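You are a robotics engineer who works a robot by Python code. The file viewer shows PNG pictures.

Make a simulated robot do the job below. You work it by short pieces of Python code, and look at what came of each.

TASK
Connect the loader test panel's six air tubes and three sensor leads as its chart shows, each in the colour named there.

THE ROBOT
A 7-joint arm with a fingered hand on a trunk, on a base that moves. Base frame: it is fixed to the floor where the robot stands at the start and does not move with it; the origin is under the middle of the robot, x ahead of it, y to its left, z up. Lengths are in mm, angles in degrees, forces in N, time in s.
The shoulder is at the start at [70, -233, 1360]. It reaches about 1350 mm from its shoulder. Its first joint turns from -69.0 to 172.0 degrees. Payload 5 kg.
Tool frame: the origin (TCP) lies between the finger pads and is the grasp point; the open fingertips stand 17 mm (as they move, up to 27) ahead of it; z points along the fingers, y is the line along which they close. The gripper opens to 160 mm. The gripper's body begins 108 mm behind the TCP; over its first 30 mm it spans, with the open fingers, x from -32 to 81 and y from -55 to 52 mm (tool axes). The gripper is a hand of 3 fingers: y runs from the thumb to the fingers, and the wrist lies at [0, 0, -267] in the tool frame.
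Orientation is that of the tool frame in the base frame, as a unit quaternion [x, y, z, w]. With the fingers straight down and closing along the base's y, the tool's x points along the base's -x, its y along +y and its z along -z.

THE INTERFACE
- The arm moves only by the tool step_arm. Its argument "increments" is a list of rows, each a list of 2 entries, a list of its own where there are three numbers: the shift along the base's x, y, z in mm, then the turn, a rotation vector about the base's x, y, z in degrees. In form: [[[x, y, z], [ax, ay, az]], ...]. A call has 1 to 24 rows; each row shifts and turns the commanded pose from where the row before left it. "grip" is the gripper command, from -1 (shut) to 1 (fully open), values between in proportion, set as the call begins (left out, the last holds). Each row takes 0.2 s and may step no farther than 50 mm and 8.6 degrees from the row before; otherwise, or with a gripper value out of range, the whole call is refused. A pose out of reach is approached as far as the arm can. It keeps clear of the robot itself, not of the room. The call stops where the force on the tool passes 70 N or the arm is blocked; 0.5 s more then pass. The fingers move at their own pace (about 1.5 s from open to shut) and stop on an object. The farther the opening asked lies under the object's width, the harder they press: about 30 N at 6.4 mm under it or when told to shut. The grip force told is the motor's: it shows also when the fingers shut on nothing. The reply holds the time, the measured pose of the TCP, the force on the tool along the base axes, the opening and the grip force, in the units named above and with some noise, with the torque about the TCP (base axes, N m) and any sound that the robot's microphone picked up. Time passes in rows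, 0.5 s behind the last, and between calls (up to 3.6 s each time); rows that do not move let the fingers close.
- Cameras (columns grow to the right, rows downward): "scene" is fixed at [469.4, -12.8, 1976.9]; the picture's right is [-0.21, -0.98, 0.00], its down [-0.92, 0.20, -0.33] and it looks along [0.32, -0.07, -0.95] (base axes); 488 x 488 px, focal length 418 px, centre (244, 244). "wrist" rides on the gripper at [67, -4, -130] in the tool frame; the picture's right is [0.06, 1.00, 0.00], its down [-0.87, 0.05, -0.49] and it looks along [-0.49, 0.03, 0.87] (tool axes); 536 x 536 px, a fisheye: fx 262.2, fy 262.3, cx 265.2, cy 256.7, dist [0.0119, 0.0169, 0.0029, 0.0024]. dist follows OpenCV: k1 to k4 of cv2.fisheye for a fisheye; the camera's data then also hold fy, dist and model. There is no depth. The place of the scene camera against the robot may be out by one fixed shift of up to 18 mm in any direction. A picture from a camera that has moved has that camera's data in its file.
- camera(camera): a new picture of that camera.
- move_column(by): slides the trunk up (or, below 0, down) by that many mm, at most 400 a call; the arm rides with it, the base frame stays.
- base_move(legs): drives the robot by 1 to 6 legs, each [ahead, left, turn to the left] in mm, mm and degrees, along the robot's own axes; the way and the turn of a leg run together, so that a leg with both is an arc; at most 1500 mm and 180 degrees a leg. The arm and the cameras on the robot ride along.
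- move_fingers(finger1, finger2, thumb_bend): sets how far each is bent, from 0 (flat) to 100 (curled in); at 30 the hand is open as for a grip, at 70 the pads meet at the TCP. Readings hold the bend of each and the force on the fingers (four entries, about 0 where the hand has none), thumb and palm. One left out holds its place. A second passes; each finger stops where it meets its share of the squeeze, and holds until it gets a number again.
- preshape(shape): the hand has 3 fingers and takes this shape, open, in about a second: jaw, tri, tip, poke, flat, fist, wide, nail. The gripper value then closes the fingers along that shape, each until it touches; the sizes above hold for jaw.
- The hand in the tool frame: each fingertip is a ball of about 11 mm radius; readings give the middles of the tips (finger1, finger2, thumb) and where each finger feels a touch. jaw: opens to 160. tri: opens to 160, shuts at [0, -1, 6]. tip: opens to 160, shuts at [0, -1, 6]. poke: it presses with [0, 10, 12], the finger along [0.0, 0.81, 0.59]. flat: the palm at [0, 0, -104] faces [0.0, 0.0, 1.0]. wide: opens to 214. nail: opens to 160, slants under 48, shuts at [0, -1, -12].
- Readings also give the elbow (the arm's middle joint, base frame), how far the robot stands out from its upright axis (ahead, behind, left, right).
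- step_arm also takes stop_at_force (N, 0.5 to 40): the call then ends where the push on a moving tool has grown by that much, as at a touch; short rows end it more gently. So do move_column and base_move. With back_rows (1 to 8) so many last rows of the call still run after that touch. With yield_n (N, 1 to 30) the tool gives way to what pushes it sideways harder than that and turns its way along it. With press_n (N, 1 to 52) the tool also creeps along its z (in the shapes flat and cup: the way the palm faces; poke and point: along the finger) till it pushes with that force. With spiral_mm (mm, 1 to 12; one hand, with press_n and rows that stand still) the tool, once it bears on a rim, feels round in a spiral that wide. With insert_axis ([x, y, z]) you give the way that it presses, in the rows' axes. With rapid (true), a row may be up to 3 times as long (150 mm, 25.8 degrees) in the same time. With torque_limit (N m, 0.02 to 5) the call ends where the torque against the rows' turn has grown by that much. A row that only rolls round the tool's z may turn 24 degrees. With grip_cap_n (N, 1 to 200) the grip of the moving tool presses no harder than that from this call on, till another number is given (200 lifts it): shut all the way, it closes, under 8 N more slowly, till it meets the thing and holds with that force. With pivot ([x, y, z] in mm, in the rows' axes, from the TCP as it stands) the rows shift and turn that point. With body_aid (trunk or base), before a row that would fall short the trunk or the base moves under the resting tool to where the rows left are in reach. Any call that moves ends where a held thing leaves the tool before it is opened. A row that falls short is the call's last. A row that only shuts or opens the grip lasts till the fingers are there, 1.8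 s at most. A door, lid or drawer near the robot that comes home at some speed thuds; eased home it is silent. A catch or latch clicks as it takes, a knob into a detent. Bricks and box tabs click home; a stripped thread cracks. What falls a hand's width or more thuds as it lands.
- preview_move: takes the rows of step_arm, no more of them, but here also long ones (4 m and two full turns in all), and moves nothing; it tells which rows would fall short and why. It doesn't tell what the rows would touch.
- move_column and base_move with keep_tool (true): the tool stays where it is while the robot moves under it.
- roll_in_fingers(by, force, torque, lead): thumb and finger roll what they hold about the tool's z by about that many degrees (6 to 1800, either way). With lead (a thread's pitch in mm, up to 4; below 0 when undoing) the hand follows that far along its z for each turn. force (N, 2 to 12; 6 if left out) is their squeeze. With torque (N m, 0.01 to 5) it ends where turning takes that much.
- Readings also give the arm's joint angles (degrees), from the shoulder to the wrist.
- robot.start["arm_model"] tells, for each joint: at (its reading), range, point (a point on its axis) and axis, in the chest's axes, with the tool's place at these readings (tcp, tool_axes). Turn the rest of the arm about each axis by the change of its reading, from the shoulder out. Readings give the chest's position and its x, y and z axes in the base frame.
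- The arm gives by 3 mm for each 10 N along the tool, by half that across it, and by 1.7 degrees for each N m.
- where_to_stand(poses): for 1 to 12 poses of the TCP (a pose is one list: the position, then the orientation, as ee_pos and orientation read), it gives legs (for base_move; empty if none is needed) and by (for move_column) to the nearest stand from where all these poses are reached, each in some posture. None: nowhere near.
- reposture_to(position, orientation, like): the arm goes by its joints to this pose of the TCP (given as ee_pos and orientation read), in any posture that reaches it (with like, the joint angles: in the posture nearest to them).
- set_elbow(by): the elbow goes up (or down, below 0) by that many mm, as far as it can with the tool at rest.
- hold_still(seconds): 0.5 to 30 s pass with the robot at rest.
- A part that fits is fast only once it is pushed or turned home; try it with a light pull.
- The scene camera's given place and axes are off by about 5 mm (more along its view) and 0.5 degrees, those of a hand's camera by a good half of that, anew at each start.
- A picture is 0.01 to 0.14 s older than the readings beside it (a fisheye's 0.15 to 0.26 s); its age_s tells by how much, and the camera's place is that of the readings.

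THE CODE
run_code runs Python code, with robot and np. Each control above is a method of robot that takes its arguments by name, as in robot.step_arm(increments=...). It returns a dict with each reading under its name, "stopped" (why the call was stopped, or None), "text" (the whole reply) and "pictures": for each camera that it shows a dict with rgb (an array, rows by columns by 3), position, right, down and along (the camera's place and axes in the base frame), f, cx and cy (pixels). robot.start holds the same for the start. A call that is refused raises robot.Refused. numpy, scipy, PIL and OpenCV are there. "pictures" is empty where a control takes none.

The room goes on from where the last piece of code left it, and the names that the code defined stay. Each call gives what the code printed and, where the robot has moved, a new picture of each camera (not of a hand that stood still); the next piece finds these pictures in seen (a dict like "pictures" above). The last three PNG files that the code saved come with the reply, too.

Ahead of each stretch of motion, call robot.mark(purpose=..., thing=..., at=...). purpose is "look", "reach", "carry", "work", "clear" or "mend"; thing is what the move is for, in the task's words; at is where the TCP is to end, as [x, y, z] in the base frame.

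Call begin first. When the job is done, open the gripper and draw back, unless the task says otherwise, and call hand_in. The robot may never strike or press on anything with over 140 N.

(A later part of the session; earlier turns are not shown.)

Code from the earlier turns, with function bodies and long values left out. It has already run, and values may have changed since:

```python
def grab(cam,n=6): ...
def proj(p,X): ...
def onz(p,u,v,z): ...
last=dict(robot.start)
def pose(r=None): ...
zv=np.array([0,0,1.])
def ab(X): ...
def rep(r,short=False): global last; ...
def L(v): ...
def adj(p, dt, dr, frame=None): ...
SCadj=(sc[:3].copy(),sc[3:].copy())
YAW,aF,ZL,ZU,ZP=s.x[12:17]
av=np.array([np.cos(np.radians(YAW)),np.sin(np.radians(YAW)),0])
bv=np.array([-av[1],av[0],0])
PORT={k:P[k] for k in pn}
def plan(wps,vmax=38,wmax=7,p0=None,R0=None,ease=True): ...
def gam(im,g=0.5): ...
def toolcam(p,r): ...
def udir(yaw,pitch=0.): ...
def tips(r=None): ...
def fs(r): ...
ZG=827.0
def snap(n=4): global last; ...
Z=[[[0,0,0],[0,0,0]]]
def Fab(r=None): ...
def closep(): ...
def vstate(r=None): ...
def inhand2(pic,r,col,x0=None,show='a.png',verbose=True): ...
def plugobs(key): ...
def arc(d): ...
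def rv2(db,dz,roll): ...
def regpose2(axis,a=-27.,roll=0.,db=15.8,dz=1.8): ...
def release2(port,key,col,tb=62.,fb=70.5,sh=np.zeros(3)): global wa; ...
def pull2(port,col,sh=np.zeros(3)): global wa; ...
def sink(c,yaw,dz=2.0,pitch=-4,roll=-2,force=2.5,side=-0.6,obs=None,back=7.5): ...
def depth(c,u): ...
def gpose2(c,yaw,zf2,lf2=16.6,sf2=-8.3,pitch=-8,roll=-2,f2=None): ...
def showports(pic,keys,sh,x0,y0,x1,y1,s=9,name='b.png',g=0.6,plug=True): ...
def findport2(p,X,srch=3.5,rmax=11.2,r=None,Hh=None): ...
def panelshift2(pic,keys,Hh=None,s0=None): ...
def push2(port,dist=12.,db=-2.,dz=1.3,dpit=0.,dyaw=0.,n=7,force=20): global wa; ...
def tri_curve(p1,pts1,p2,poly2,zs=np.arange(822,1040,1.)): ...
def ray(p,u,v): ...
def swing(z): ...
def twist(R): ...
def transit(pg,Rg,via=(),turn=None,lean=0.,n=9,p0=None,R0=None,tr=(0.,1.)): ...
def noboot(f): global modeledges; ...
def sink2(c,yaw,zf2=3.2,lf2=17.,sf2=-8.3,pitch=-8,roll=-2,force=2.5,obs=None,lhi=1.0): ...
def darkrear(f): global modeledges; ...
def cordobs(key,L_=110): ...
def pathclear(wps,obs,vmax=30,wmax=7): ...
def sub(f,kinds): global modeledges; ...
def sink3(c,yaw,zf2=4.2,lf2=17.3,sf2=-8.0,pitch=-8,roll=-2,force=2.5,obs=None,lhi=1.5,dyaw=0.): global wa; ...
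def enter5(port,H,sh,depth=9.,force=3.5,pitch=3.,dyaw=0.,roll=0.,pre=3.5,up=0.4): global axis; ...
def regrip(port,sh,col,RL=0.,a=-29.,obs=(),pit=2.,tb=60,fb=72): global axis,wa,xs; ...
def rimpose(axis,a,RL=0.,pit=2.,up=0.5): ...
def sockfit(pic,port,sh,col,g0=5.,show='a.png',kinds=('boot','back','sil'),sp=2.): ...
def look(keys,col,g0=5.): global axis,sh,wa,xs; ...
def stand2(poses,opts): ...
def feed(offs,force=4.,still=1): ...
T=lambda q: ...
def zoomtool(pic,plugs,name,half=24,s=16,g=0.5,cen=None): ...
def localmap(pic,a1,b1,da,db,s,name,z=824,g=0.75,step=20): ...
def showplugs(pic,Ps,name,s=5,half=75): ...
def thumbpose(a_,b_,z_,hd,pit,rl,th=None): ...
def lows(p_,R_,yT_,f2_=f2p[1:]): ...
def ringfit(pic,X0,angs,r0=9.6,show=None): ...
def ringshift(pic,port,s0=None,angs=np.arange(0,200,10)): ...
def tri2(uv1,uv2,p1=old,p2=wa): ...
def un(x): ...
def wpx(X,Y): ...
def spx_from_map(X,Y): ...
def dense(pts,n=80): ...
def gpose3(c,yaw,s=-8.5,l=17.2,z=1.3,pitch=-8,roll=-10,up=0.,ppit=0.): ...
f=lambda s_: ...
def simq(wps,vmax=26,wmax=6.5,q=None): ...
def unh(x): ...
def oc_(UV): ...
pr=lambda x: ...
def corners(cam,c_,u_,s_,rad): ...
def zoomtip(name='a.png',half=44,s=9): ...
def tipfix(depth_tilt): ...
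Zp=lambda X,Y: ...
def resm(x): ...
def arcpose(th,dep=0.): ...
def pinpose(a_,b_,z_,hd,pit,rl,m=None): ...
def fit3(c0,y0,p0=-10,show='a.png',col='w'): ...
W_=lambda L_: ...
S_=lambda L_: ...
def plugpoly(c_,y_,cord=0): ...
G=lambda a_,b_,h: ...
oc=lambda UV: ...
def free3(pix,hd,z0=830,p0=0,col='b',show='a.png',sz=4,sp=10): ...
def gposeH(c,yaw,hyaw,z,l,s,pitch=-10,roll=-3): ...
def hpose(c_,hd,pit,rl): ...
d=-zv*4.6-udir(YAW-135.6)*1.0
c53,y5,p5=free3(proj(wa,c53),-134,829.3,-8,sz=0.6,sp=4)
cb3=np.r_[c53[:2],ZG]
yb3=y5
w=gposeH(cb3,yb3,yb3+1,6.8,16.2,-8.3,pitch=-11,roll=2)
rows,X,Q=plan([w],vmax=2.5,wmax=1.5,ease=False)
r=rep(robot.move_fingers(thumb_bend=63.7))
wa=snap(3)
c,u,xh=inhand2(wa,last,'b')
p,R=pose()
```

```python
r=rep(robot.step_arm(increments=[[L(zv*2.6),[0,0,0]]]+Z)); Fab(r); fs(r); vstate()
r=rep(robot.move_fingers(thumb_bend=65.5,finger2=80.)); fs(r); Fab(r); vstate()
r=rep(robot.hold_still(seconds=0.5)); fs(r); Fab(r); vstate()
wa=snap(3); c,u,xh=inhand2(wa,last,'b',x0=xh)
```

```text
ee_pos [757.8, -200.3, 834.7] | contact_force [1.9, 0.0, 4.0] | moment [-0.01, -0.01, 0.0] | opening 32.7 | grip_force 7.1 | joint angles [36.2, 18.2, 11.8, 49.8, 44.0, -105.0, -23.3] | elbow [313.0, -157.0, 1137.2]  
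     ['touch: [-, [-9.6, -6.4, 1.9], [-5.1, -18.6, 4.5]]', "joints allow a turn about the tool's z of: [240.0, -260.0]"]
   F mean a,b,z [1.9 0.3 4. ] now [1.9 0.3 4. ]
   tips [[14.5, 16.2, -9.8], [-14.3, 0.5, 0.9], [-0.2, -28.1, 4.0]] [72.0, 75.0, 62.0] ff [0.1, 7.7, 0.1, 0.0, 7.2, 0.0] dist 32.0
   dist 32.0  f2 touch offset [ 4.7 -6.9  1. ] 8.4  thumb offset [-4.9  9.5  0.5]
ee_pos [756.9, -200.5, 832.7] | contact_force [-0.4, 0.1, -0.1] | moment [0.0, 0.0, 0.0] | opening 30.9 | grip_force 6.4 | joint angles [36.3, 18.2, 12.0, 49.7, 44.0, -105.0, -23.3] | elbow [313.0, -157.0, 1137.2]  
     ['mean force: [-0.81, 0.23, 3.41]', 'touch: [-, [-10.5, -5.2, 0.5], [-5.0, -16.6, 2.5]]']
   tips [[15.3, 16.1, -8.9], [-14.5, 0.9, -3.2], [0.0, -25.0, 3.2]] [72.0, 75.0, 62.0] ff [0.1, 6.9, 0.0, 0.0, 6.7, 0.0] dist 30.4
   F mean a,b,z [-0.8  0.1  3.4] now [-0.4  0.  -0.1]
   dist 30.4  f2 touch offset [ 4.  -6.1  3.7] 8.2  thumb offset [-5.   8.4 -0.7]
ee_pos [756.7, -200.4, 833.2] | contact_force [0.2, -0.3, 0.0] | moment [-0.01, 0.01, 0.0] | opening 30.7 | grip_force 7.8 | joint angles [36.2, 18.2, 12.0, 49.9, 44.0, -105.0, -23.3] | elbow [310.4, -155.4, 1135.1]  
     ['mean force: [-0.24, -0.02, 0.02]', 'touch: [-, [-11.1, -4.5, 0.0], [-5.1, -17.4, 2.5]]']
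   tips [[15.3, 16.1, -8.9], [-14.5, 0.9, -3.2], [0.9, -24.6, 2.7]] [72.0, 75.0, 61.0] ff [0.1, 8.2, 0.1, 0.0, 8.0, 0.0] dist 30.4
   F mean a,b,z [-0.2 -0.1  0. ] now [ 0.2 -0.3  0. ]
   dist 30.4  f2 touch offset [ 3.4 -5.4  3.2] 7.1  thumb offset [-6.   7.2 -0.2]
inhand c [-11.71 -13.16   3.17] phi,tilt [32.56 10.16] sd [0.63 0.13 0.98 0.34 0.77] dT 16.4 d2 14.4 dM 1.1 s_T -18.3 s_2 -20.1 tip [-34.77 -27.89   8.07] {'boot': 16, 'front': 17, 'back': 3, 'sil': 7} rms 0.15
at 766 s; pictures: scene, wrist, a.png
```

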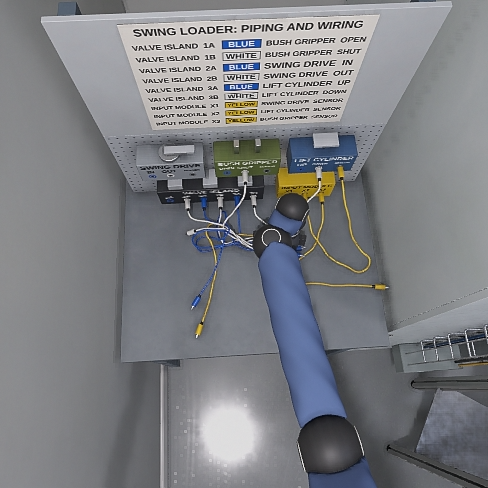

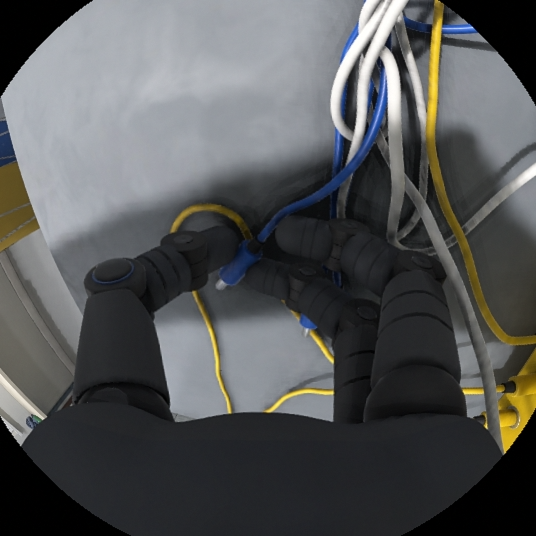

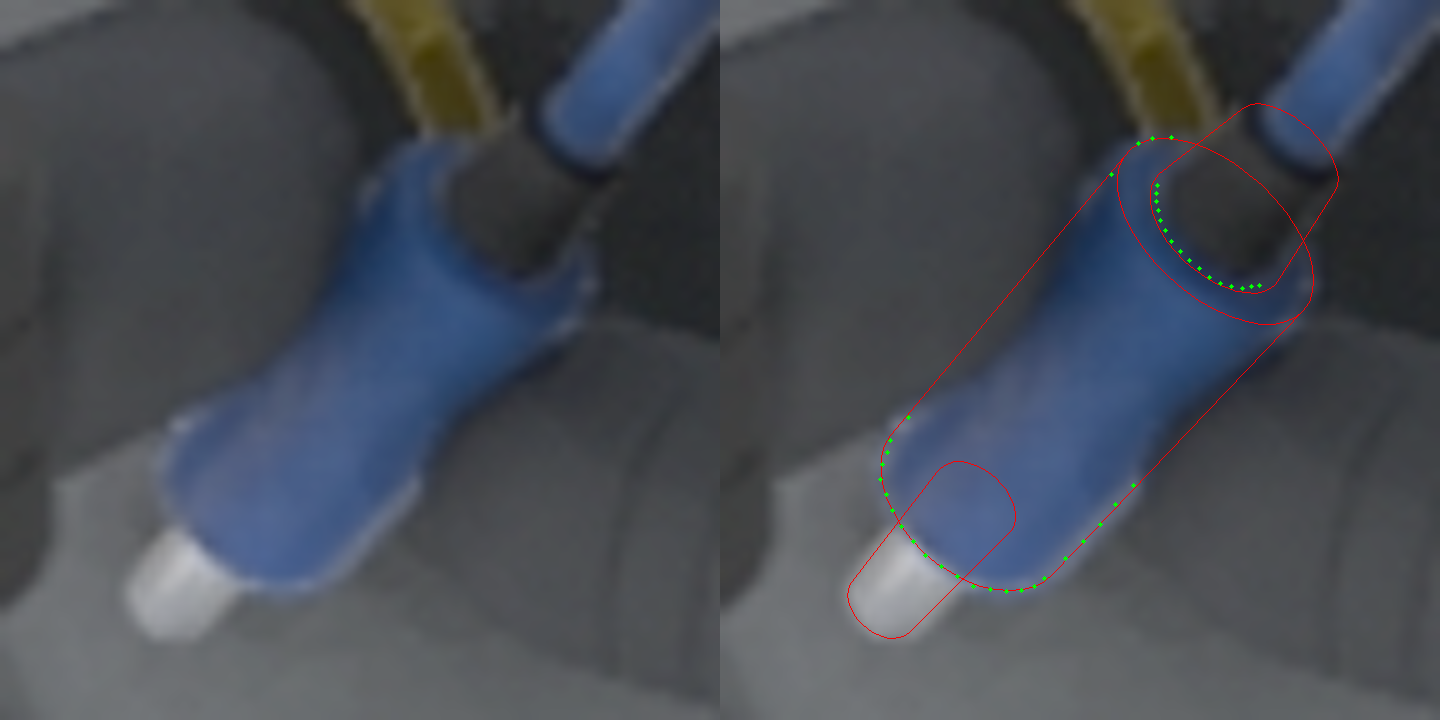

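```python
r=rep(robot.step_arm(increments=[[L(zv*3.2),[0,0,0]]]+Z)); Fab(r)
r=rep(robot.move_fingers(thumb_bend=65.5,finger2=79.)); fs(r); Fab(r); vstate()
r=rep(robot.hold_still(seconds=0.5)); fs(r); Fab(r); vstate()
wa=snap(3); c,u,xh=inhand2(wa,last,'b',x0=xh)
```

```text
ee_pos [755.6, -198.7, 836.6] | contact_force [-0.3, -0.4, 0.0] | moment [0.03, 0.01, -0.01] | opening 30.7 | grip_force 8.1 | joint angles [36.0, 18.3, 11.6, 50.4, 44.1, -105.5, -23.2] | elbow [310.4, -156.2, 1135.3]  
     ['touch: [-, [-11.2, -5.8, 0.6], [-5.0, -16.7, 2.1]]', "joints allow a turn about the tool's z of: [240.0, -260.0]"]
   F mean a,b,z [-0.2 -0.4  0. ] now [-0.2 -0.4  0. ]
ee_pos [755.8, -198.7, 836.7] | contact_force [0.2, -0.3, -0.5] | moment [0.01, 0.0, -0.01] | opening 31.6 | grip_force 11.8 | joint angles [36.0, 18.3, 11.7, 50.3, 44.1, -105.5, -23.2] | elbow [311.2, -157.1, 1136.5]  
     ['mean force: [-0.12, -0.01, -0.36]', 'touch: [-, [-9.4, -5.4, 5.0], [-5.2, -17.0, 5.4]]']
   tips [[15.3, 16.1, -8.9], [-14.5, 0.9, -3.2], [0.4, -24.8, 5.5]] [72.0, 75.0, 65.0] ff [0.0, 11.9, 0.1, 0.0, 11.4, 0.1] dist 31.0
   F mean a,b,z [-0.1 -0.  -0.4] now [ 0.2 -0.3 -0.5]
   dist 31.0  f2 touch offset [ 5.1 -6.3  8.2] 11.5  thumb offset [-5.6  7.8 -0.1]
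ee_pos [755.8, -198.7, 836.7] | contact_force [0.3, -0.2, 0.1] | moment [-0.04, 0.0, -0.02] | opening 31.6 | grip_force 11.6 | joint angles [36.0, 18.3, 11.7, 50.3, 44.1, -105.5, -23.2] | elbow [311.2, -157.1, 1136.5]  
     ['mean force: [-0.39, -0.2, -0.11]', 'touch: [-, [-9.5, -5.2, 4.6], [-4.7, -16.8, 5.4]]']
   tips [[15.3, 16.1, -8.9], [-14.5, 0.9, -3.2], [0.4, -24.8, 5.5]] [72.0, 75.0, 65.0] ff [0.0, 12.0, 0.0, 0.0, 11.3, 0.0] dist 31.0
   F mean a,b,z [-0.4 -0.3 -0.1] now [ 0.3 -0.2  0.1]
   dist 31.0  f2 touch offset [ 5.  -6.1  7.8] 11.1  thumb offset [-5.1  8.  -0.1]
inhand c [-11.81 -13.07   5.72] phi,tilt [29.69  6.92] sd [0.93 0.17 1.44 0.41 1.14] dT 16.2 d2 15.8 dM 0.5 s_T -18.6 s_2 -19.4 tip [-35.79 -26.74   9.07] {'boot': 14, 'front': 17, 'back': 1, 'sil': 7} rms 0.27
at 771 s; pictures: scene, wrist, a.png
```

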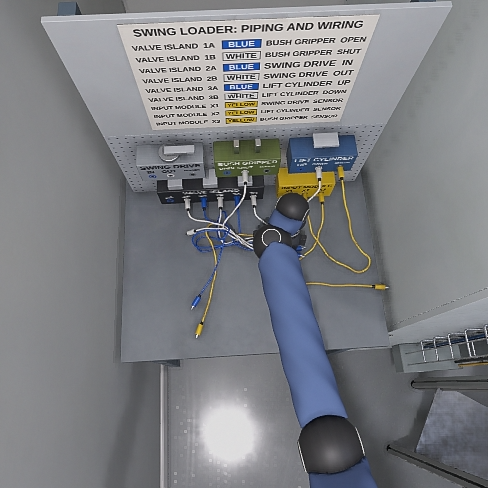

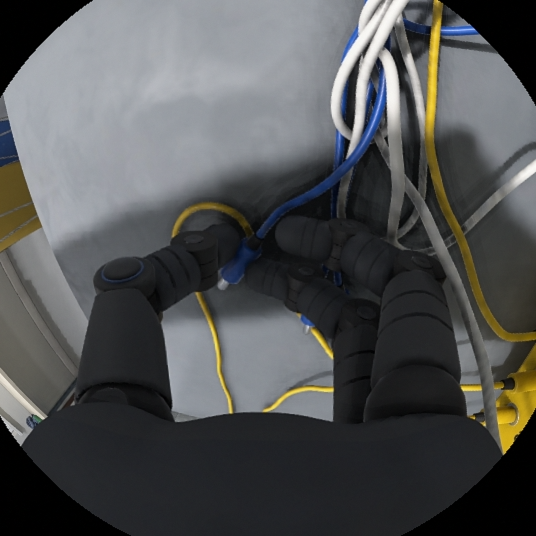

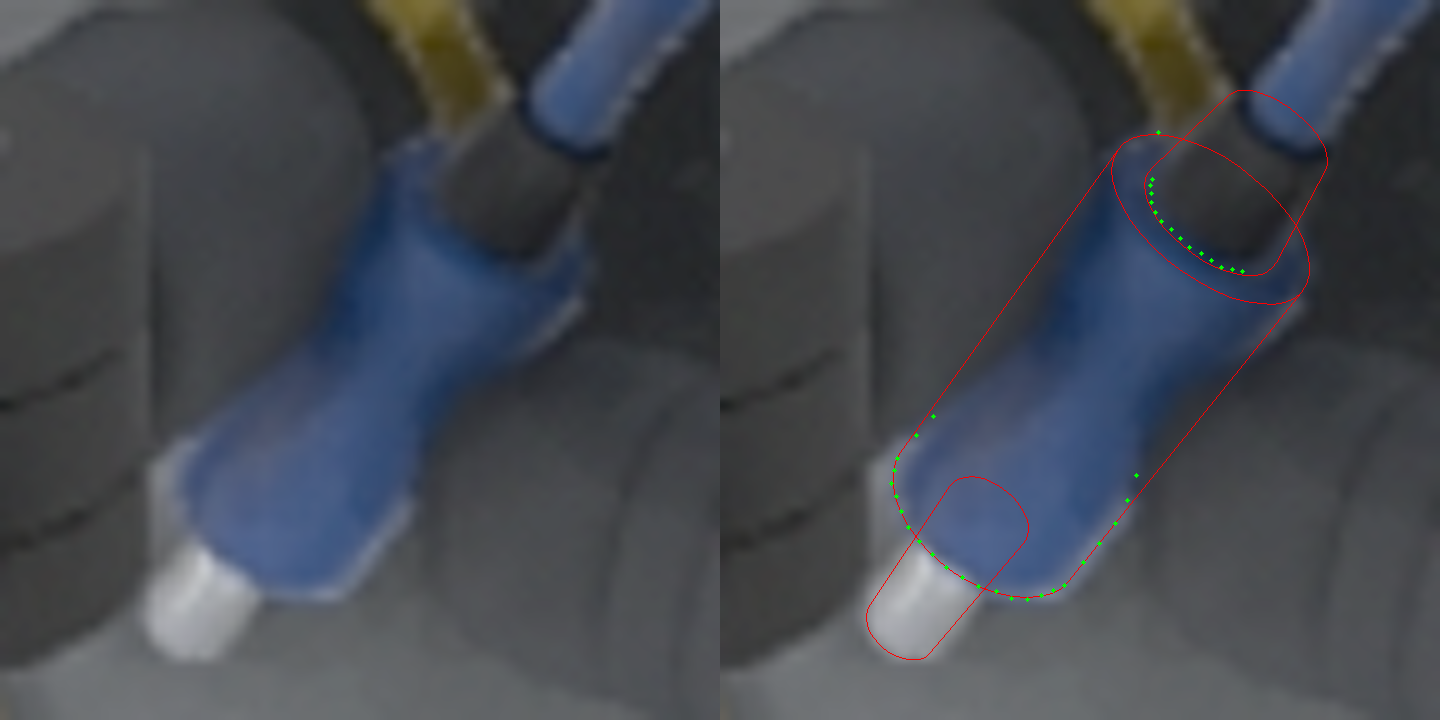

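```python
p,R=pose(); cw=p+R@c; uw=R@u; print(np.round(ab(cw),1),cw[2],np.degrees(np.arctan2(uw@bv,uw@av)),np.degrees(np.arcsin(uw[2])),lows(p,R,-24.8,(0.9,-3.2)))
wa=snap(6)
def yellowpts(pic,a0,a1,b0,b1,z=822.3):
    im=pic['rgb'].astype(float); m=(im[...,0]+im[...,1])/2-im[...,2]; m=m/(im.sum(2)/3+10)
    v,u_=np.where(m>0.55); X_=np.array([onz(pic,x_,y_,z) for x_,y_ in zip(u_,v) if 150<x_<360 and 150<y_<400]); A_,B_=ab(X_); k=(A_>a0)&(A_<a1)&(B_>b0)&(B_<b1); return A_[k],B_[k]
A_,B_=yellowpts(wa,750,815,-165,-60)
for b_ in range(-65,-165,-5):
    k=abs(B_-b_)<2
    if k.sum()>3: print(b_,np.round(np.median(A_[k]),1),k.sum())
localmap(wa,830,-30,130,140,7,'c.png',z=822.5,g=0.7)
```

```text
[762.1 -95.4] 831.9766811211065 -131.71252470356725 0.06254549969997626 {'f1': 10.9, 'f2': 7.3, 'th': 3.6}
-65 755.9 75
-70 762.3 48
-75 765.2 42
-80 767.2 26
-160 804.8 22
at 771 s; pictures: c.png
```

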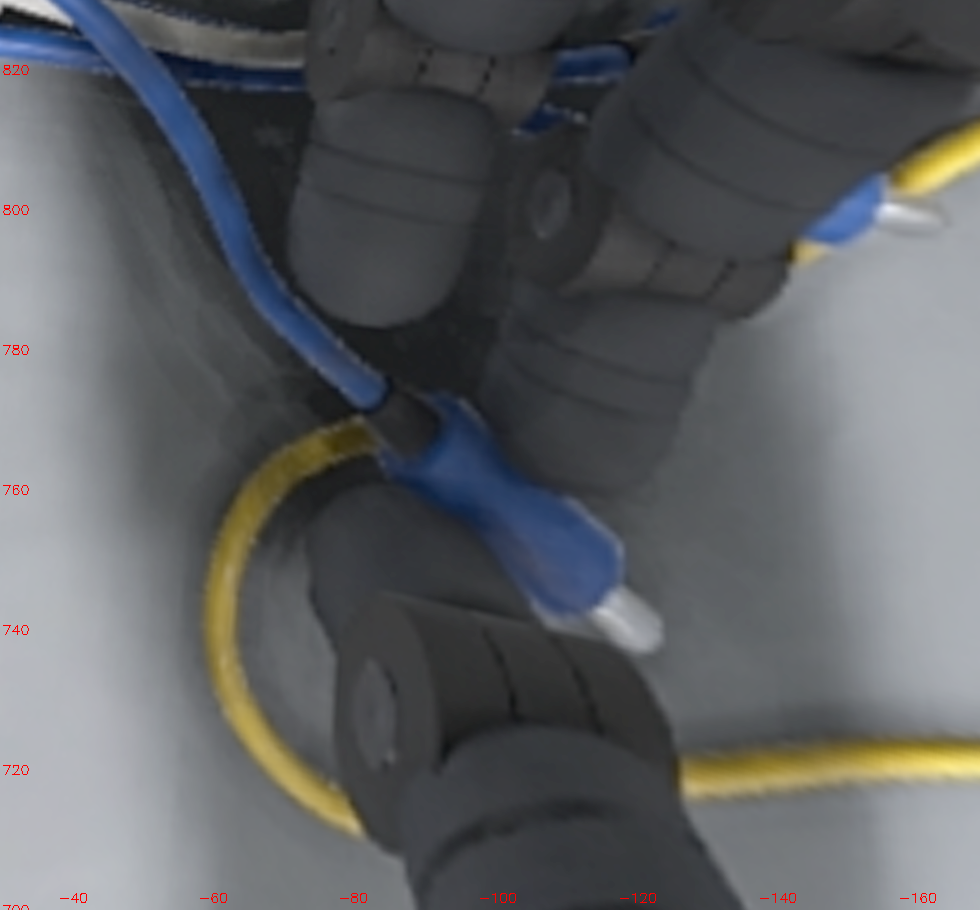

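```python
key='Lup'; port=PORT[key]; col='b'
from PIL import Image
wa=snap(3)
Image.fromarray(gam(wa['rgb'],0.7) if 'gam' in globals() else wa['rgb']).resize((1072,1072),Image.LANCZOS).save('a.png')
sc=adj(grab('scene',3),*SCadj)
Image.fromarray(np.clip(sc['rgb'],0,255).astype(np.uint8)).resize((1220,1220),Image.LANCZOS).save('b.png')
print(last['fingertips'],last['bend'],last['finger forces'],last.get('touch'))
print(pose()[0], ab(pose()[0]))
```

```text
[[15.3, 16.1, -8.9], [-14.5, 0.9, -3.2], [0.4, -24.8, 5.5]] [72.0, 75.0, 65.0] [0.0, 12.0, 0.0, 0.0, 11.3, 0.0] [None, [-9.5, -5.2, 4.6], [-4.7, -16.8, 5.4]]
[ 757.07 -199.7   834.61] (np.float64(778.1775423540612), np.float64(-86.49554650528))
at 771 s; pictures: a.png, b.png
```

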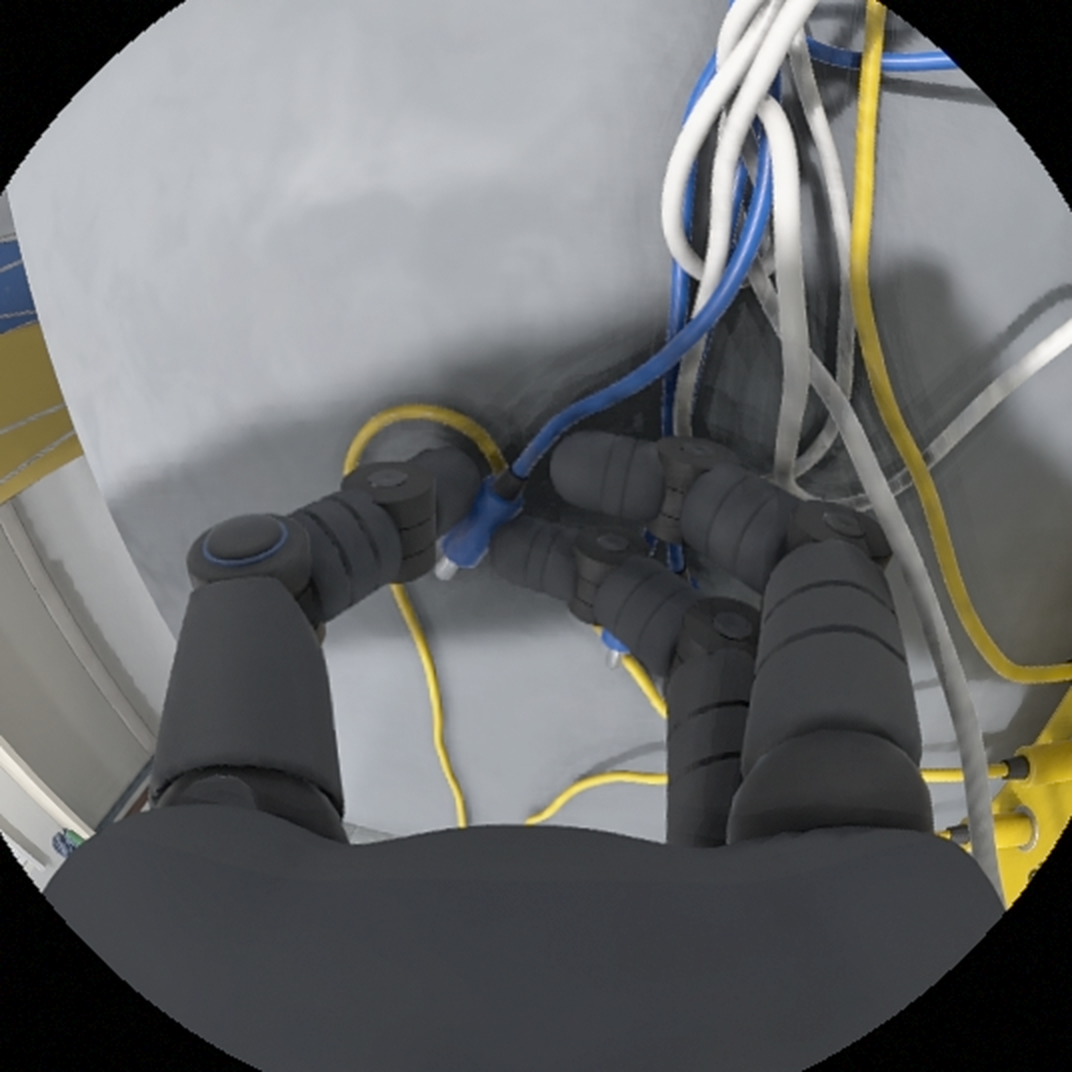

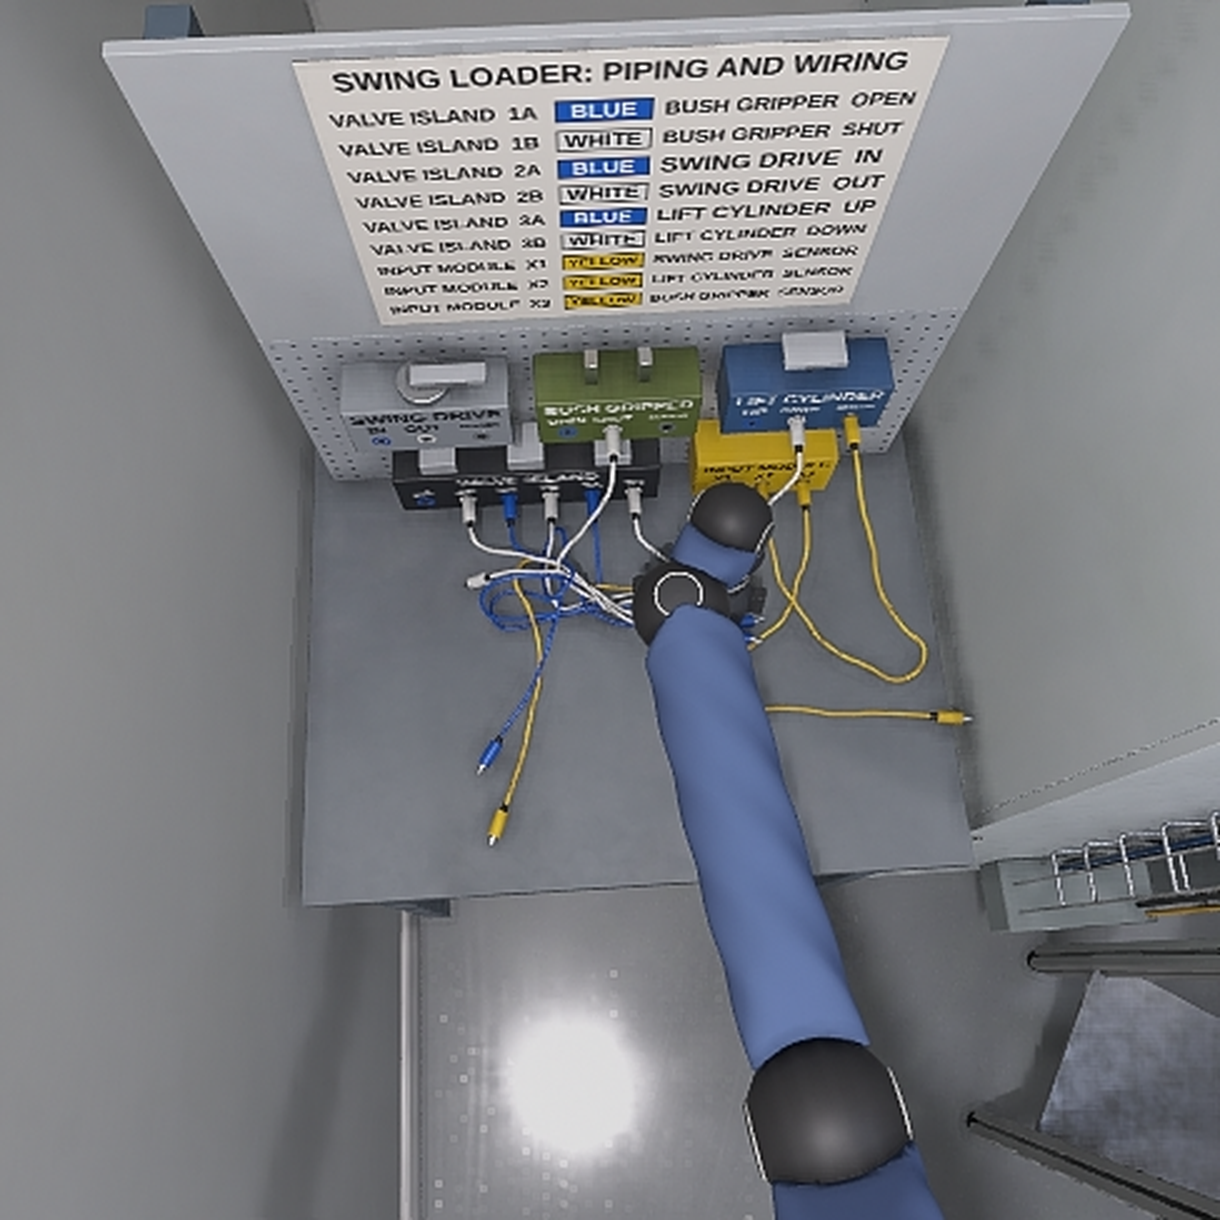

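```python
wa=snap(4)
c,u,x=inhand2(wa,last,'b',x0=[-11.8,-13.1,5.7,29.7,7],show='a.png')
p,R=pose(); cw=p+R@c; uw=R@u
print('plug',np.round(ab(cw),1),cw[2].round(1),'heading',np.degrees(np.arctan2(uw[1],uw[0]))-YAW,'pitch',np.degrees(np.arcsin(uw[2])))
print(lows(p,R,last['fingertips'][2][1],tuple(last['fingertips'][1][1:])))
localmap(wa,830,-30,130,130,8,'b.png',z=822.3,g=0.55,step=10)
```

```text
inhand c [-11.92 -13.12   5.9 ] phi,tilt [29.69  6.62] sd [0.96 0.17 1.48 0.4  1.15] dT 16.2 d2 15.9 dM 0.6 s_T -18.7 s_2 -19.5 tip [-35.91 -26.8    9.11] {'boot': 16, 'front': 17, 'back': 1, 'sil': 7} rms 0.27
plug [762.  -95.5] 831.8 heading -131.65392492898104 pitch 0.3611002335877395
{'f1': 10.9, 'f2': 7.3, 'th': 3.6}
at 771 s; pictures: a.png, b.png
```

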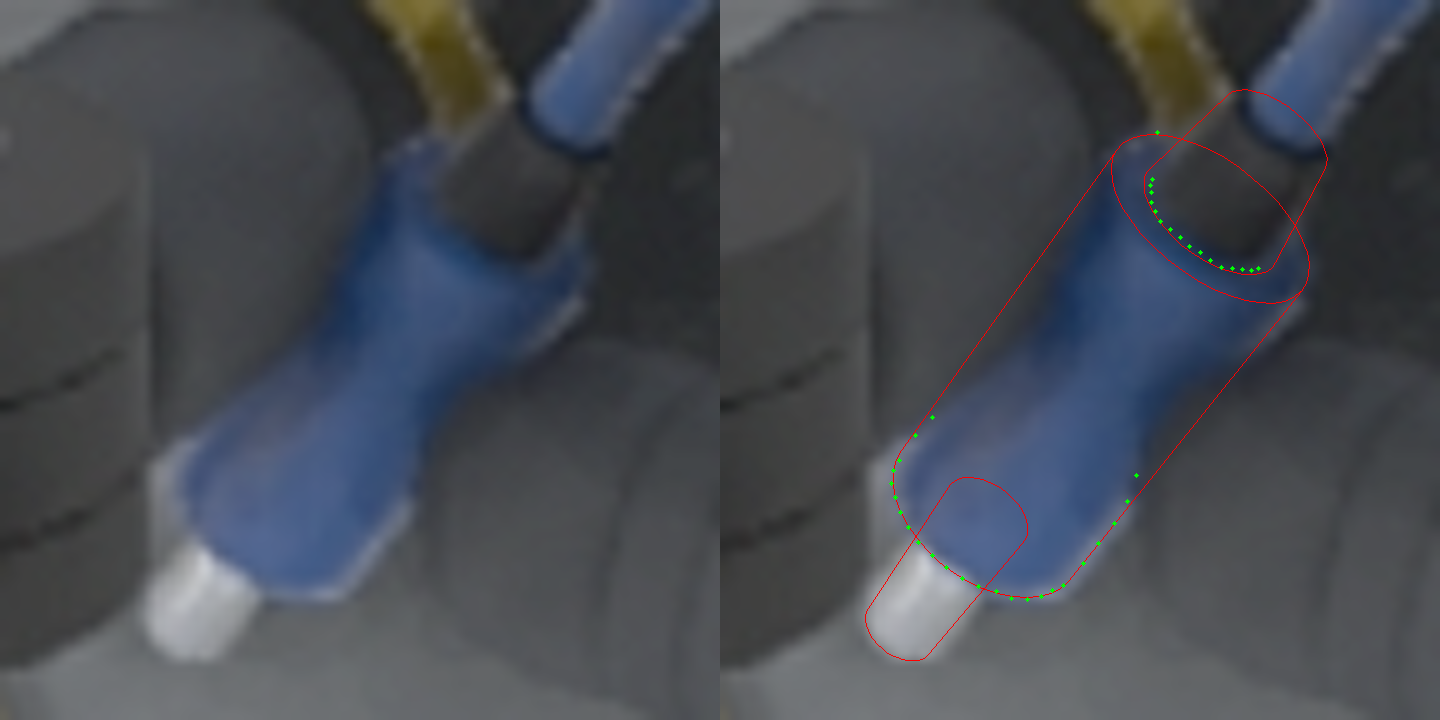

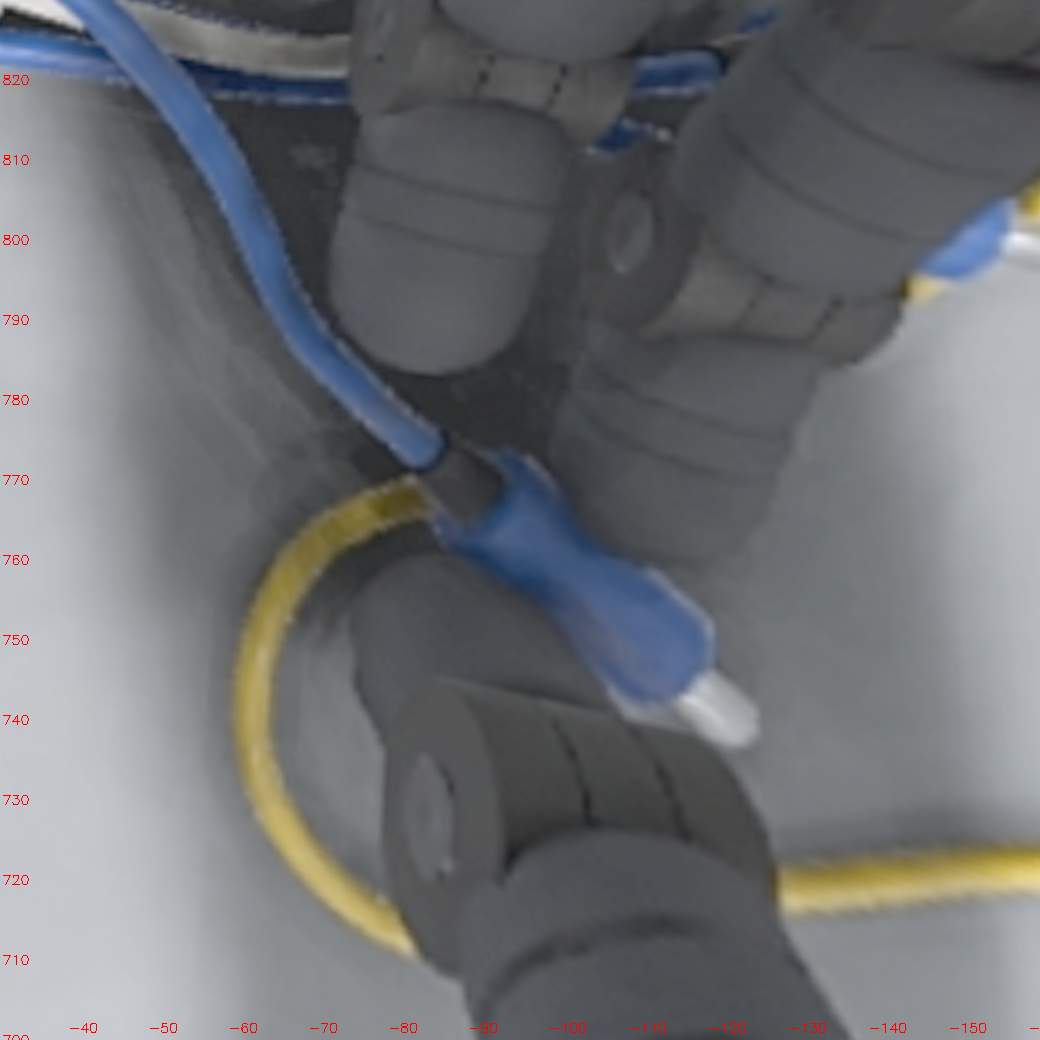

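```python
p,R=pose(); yw=YAW-131.7; ub=udir(yw)
T3=tips(); print('tips z',[round(t[2],1) for t in T3])
robot.mark(purpose='mend',thing='blue tube for LIFT CYLINDER UP: firmer grip',at=L(p-ub*3.5))
r=rep(robot.step_arm(increments=[[L(-ub*1.75+zv*1.0),[0,0,0]],[L(-ub*1.75-zv*0.2),[0,0,0]],[L(-zv*1.6),[0,0,0]]]+Z*2,stop_at_force=4)); fs(r); Fab(r); vstate()
wa=snap(3)
c,u,x=inhand2(wa,last,'b',x0=[-11.8,-13.1,5.7,29.7,7],show='a.png')
p,R=pose(); cw=p+R@c; uw=R@u
print('plug',np.round(ab(cw),1),cw[2].round(1),'heading',np.degrees(np.arctan2(uw[1],uw[0]))-YAW,'pitch',np.degrees(np.arcsin(uw[2])))
print(lows(p,R,last['fingertips'][2][1],tuple(last['fingertips'][1][1:])))
localmap(wa,830,-30,130,130,8,'b.png',z=822.3,g=0.55,step=10)
```

```text
tips z [np.float64(839.6), np.float64(837.8), np.float64(834.4)]
ee_pos [758.3, -198.0, 836.2] | contact_force [-1.0, 0.2, 0.0] | moment [-0.01, -0.01, 0.01] | opening 31.6 | grip_force 11.3 | joint angles [36.6, 18.2, 11.8, 49.6, 43.9, -105.0, -23.0] | elbow [315.6, -154.2, 1139.2]  
     ['mean force: [0.04, -0.05, -0.28]', 'touch: [-, [-9.8, -4.9, 5.4], [-5.2, -17.1, 4.4]]', "joints allow a turn about the tool's z of: [240.0, -260.0]"]
   tips [[15.3, 16.1, -8.9], [-14.5, 0.9, -3.2], [0.4, -24.8, 5.5]] [72.0, 75.0, 65.0] ff [0.0, 12.0, 0.1, 0.1, 11.4, 0.0] dist 31.0
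   F mean a,b,z [ 0.  -0.  -0.3] now [-1.   0.1  0. ]
   dist 31.0  f2 touch offset [ 4.7 -5.8  8.6] 11.4  thumb offset [-5.6  7.7 -1.1]
inhand c [-12.22 -13.15   6.34] phi,tilt [29.95  6.31] sd [0.83 0.17 1.32 0.35 1.09] dT 16.4 d2 16.0 dM 1.0 s_T -19.0 s_2 -19.9 tip [-36.17 -26.95   9.39] {'boot': 15, 'front': 17, 'back': 3, 'sil': 8} rms 0.27
plug [764. -94.] 831.9 heading -131.8441652944595 pitch 0.6791270034828198
{'f1': 11.4, 'f2': 7.8, 'th': 4.2}
at 773 s; pictures: scene, wrist, a.png, b.png
```

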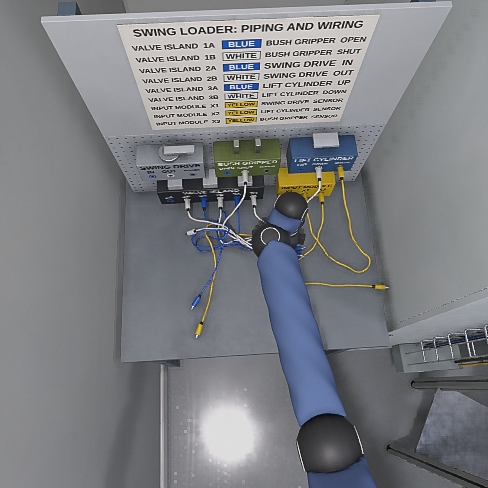

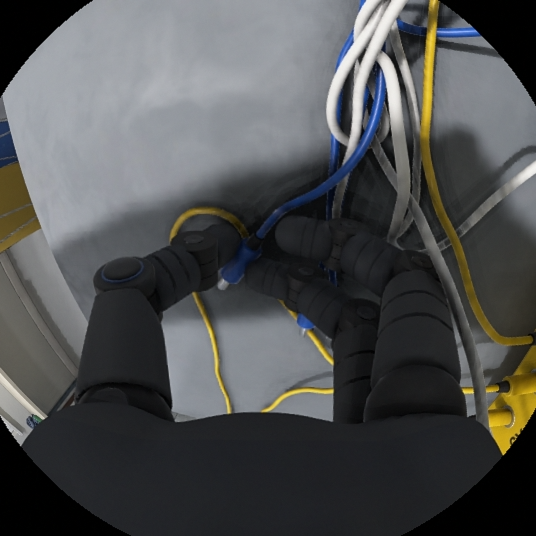

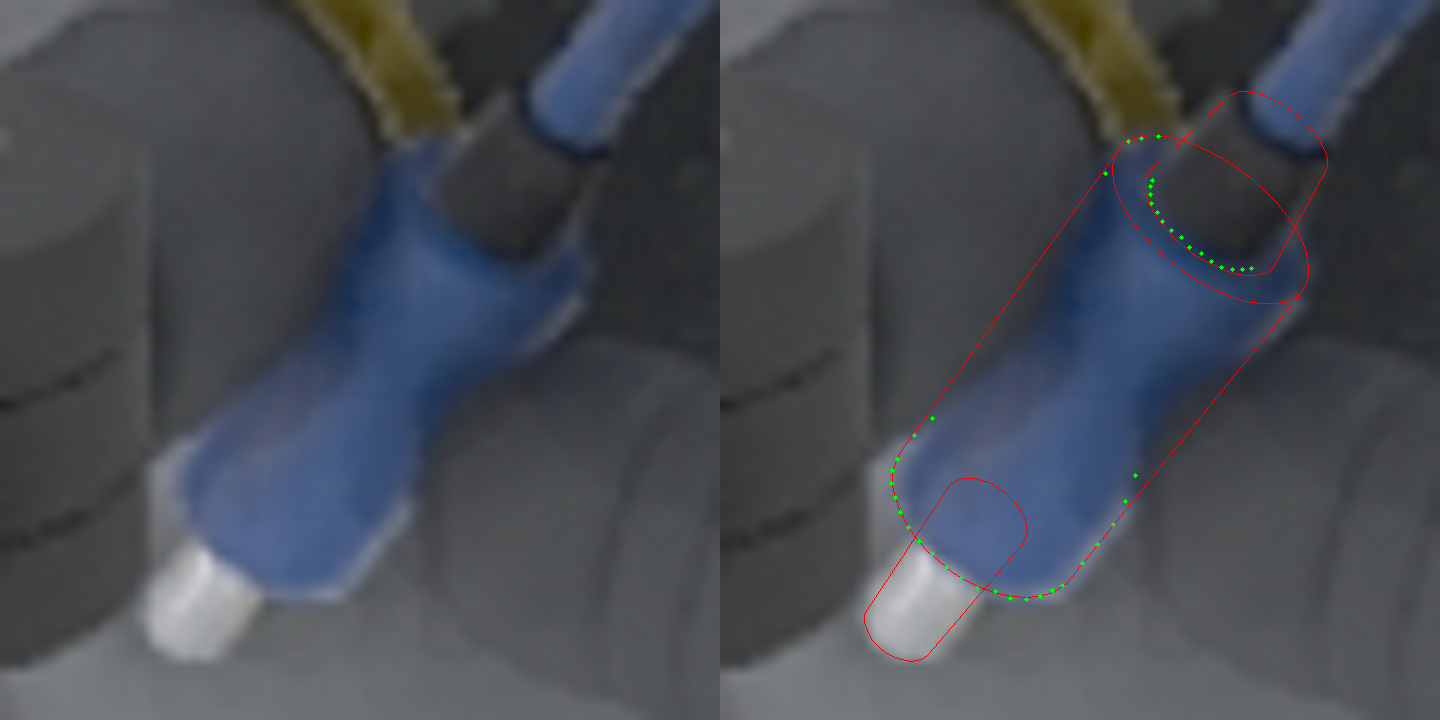

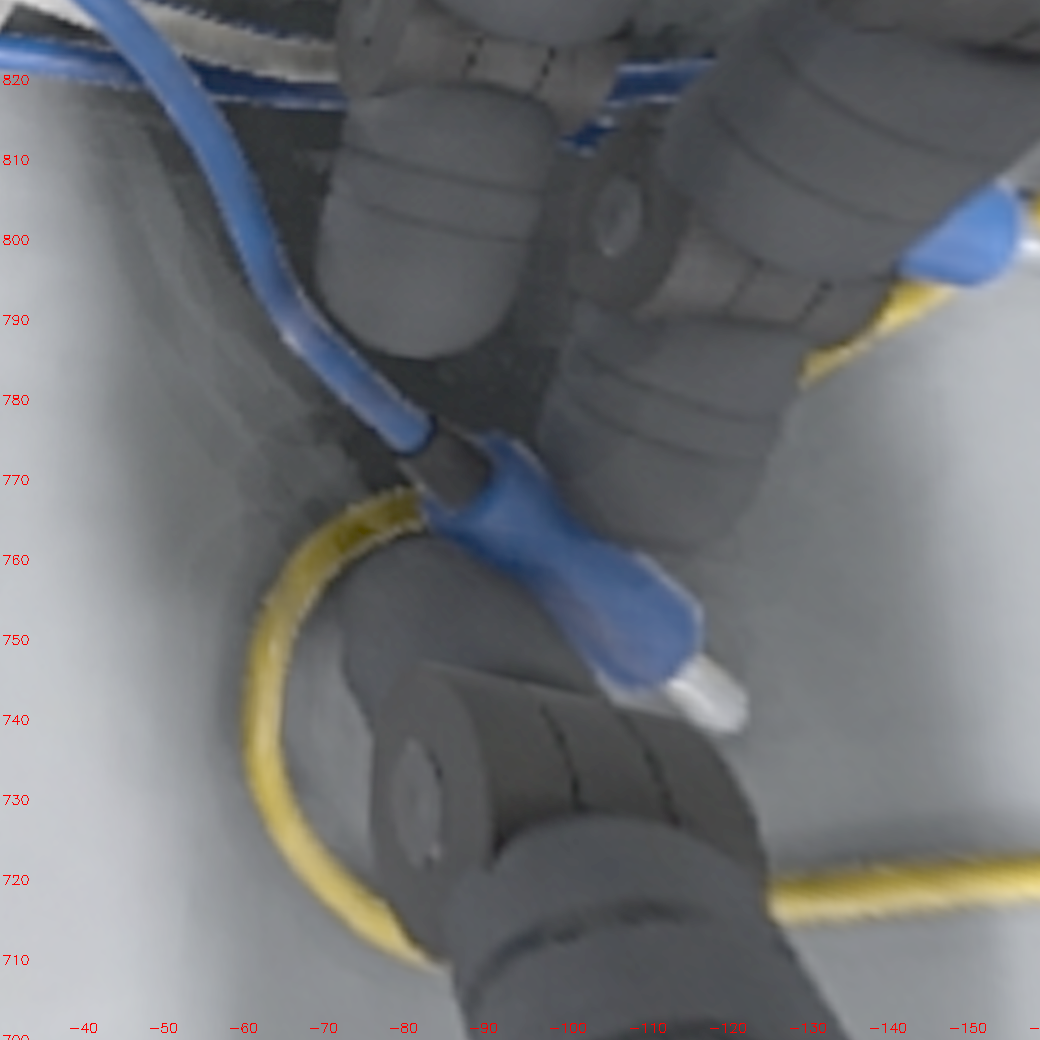

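```python
p,R=pose(); print(lows(p-zv*1.5,R,-36.,(-0.5,-1.4)))
r=rep(robot.step_arm(increments=[[L(-zv*0.8),[0,0,0]]]*2+Z*2,stop_at_force=3)); fs(r); Fab(r); vstate()
p,R=pose(); print(lows(p,R,-36.,(-0.5,-1.4)))
```

```text
{'f1': 9.9, 'f2': 4.9, 'th': 5.1}
ee_pos [758.2, -196.5, 835.1] | contact_force [-0.7, 0.1, -0.4] | moment [0.01, 0.0, -0.03] | opening 31.6 | grip_force 12.4 | joint angles [36.7, 18.0, 12.0, 49.2, 43.8, -104.7, -23.0] | elbow [314.7, -152.7, 1139.5]  
     ['mean force: [0.38, -0.07, -0.35]', 'touch: [-, [-10.0, -4.9, 3.8], [-5.0, -17.2, 4.8]]', "joints allow a turn about the tool's z of: [240.0, -260.0]"]
   tips [[15.3, 16.1, -8.9], [-14.5, 0.9, -3.2], [0.4, -24.8, 5.5]] [72.0, 75.0, 65.0] ff [0.1, 12.0, 0.0, 0.1, 11.3, 0.0] dist 31.0
   F mean a,b,z [ 0.4 -0.  -0.4] now [-0.7 -0.  -0.4]
   dist 31.0  f2 touch offset [ 4.5 -5.8  7. ] 10.1  thumb offset [-5.4  7.6 -0.7]
{'f1': 11.3, 'f2': 6.3, 'th': 6.6}
at 774 s; pictures: scene, wrist
```

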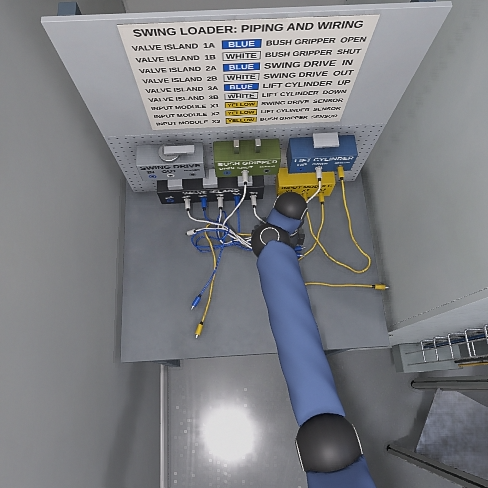

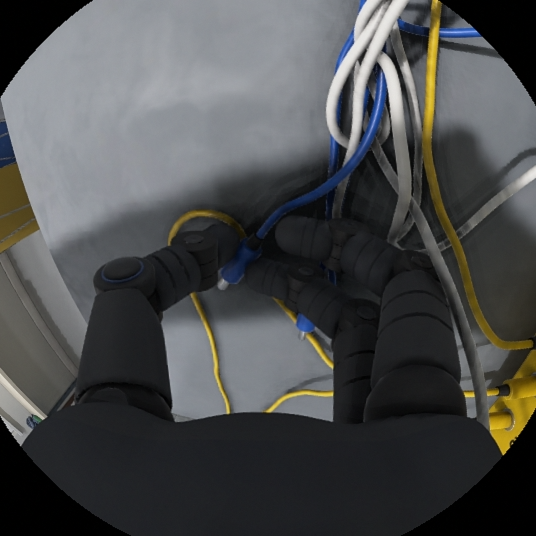

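```python
wa=snap(5)
p,R=pose(); cw=p+R@c; print(p,cw, lows(p,R,-24.8,(0.9,-3.2)), lows(p,R,-36.,(-0.5,-1.4)))
print([t[2].round(1) for t in tips()])
localmap(wa,830,-30,130,130,8,'b.png',z=822.3,g=0.55,step=10)
```

```text
[ 760.12 -196.96  833.29] [ 742.61 -203.75  830.11] {'f1': 9.5, 'f2': 6.0, 'th': 2.4} {'f1': 9.5, 'f2': 4.5, 'th': 4.8}
[np.float64(838.3), np.float64(836.5), np.float64(833.2)]
at 774 s; pictures: b.png
```

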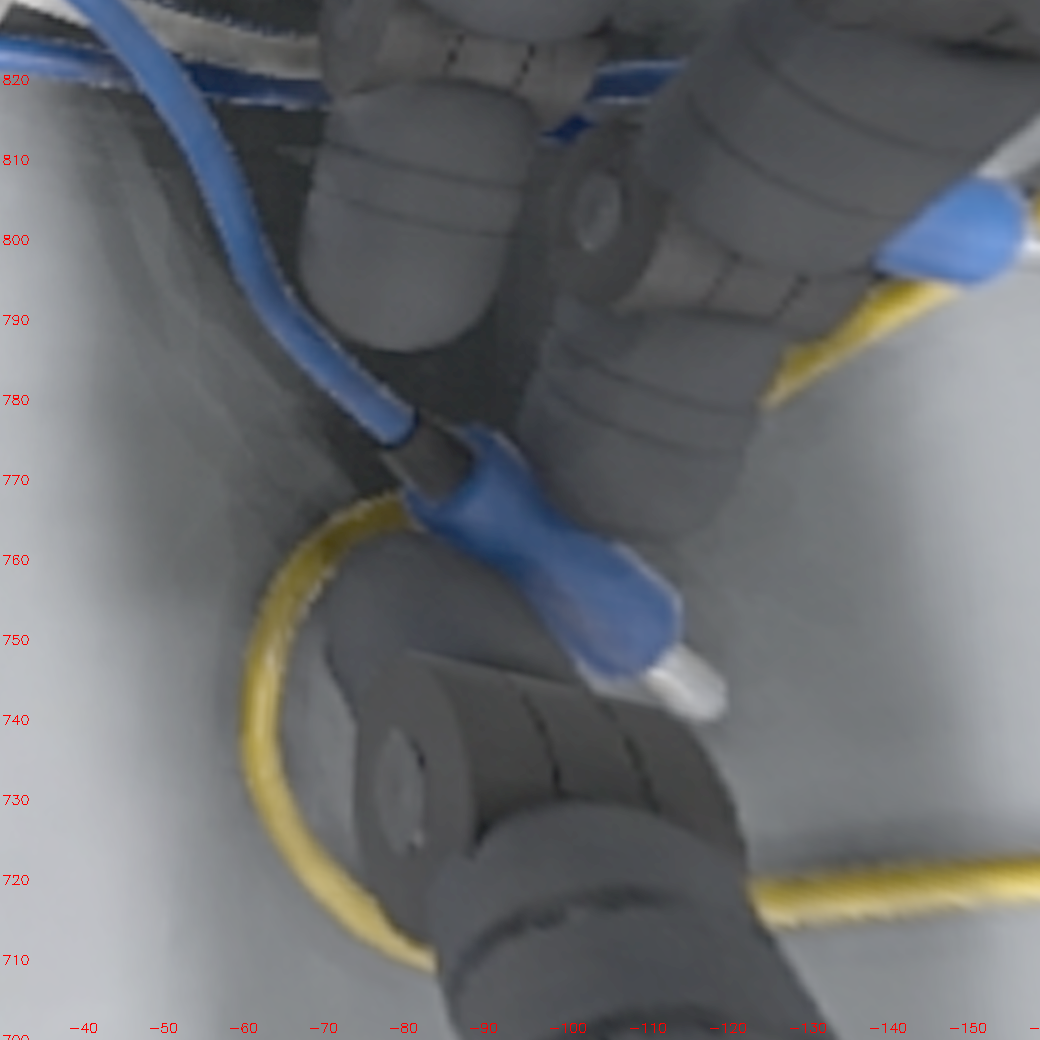

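```python
r=rep(robot.move_fingers(thumb_bend=59.5,finger2=75)); fs(r); Fab(r)
wa=snap(4)
localmap(wa,830,-30,130,130,8,'b.png',z=822.3,g=0.55,step=10)
tc=toolcam(wa,last); pix=proj(wa,cw)
cc,yy,pp=free3(pix,-131.7,z0=829.5,p0=-8,col='b',show='a.png',sz=1.0)
```

```text
ee_pos [758.3, -196.5, 835.2] | contact_force [0.5, 0.1, -0.5] | moment [-0.02, -0.03, 0.02] | opening 41.4 | grip_force 0.1 | joint angles [36.7, 18.0, 12.0, 49.2, 43.8, -104.7, -23.0] | elbow [314.5, -154.0, 1139.2]  
     ['mean force: [-0.33, -0.04, -0.04]']
   tips [[15.3, 16.1, -8.9], [-15.6, -0.6, -0.6], [-0.4, -36.0, 5.1]] [72.0, 75.0, 59.0] ff [0.0, 0.0, 0.1, 0.0, 0.1, 0.0] dist 38.9
   F mean a,b,z [-0.3 -0.1 -0. ] now [ 0.5  0.2 -0.5]
   fit a,b,z 759.5 -91.3 828.3 heading -134.6 pitch 1.0 {'boot': 17, 'front': 17, 'back': 4, 'sil': 26} rms 0.15 sd [0.5 0.4 0.8 0.3 0.8] f2 [-7.3 17.7  6.2] th [ -0.3 -20.6   7.7] yaw off 2.9
at 775 s; pictures: scene, wrist, b.png, a.png
```

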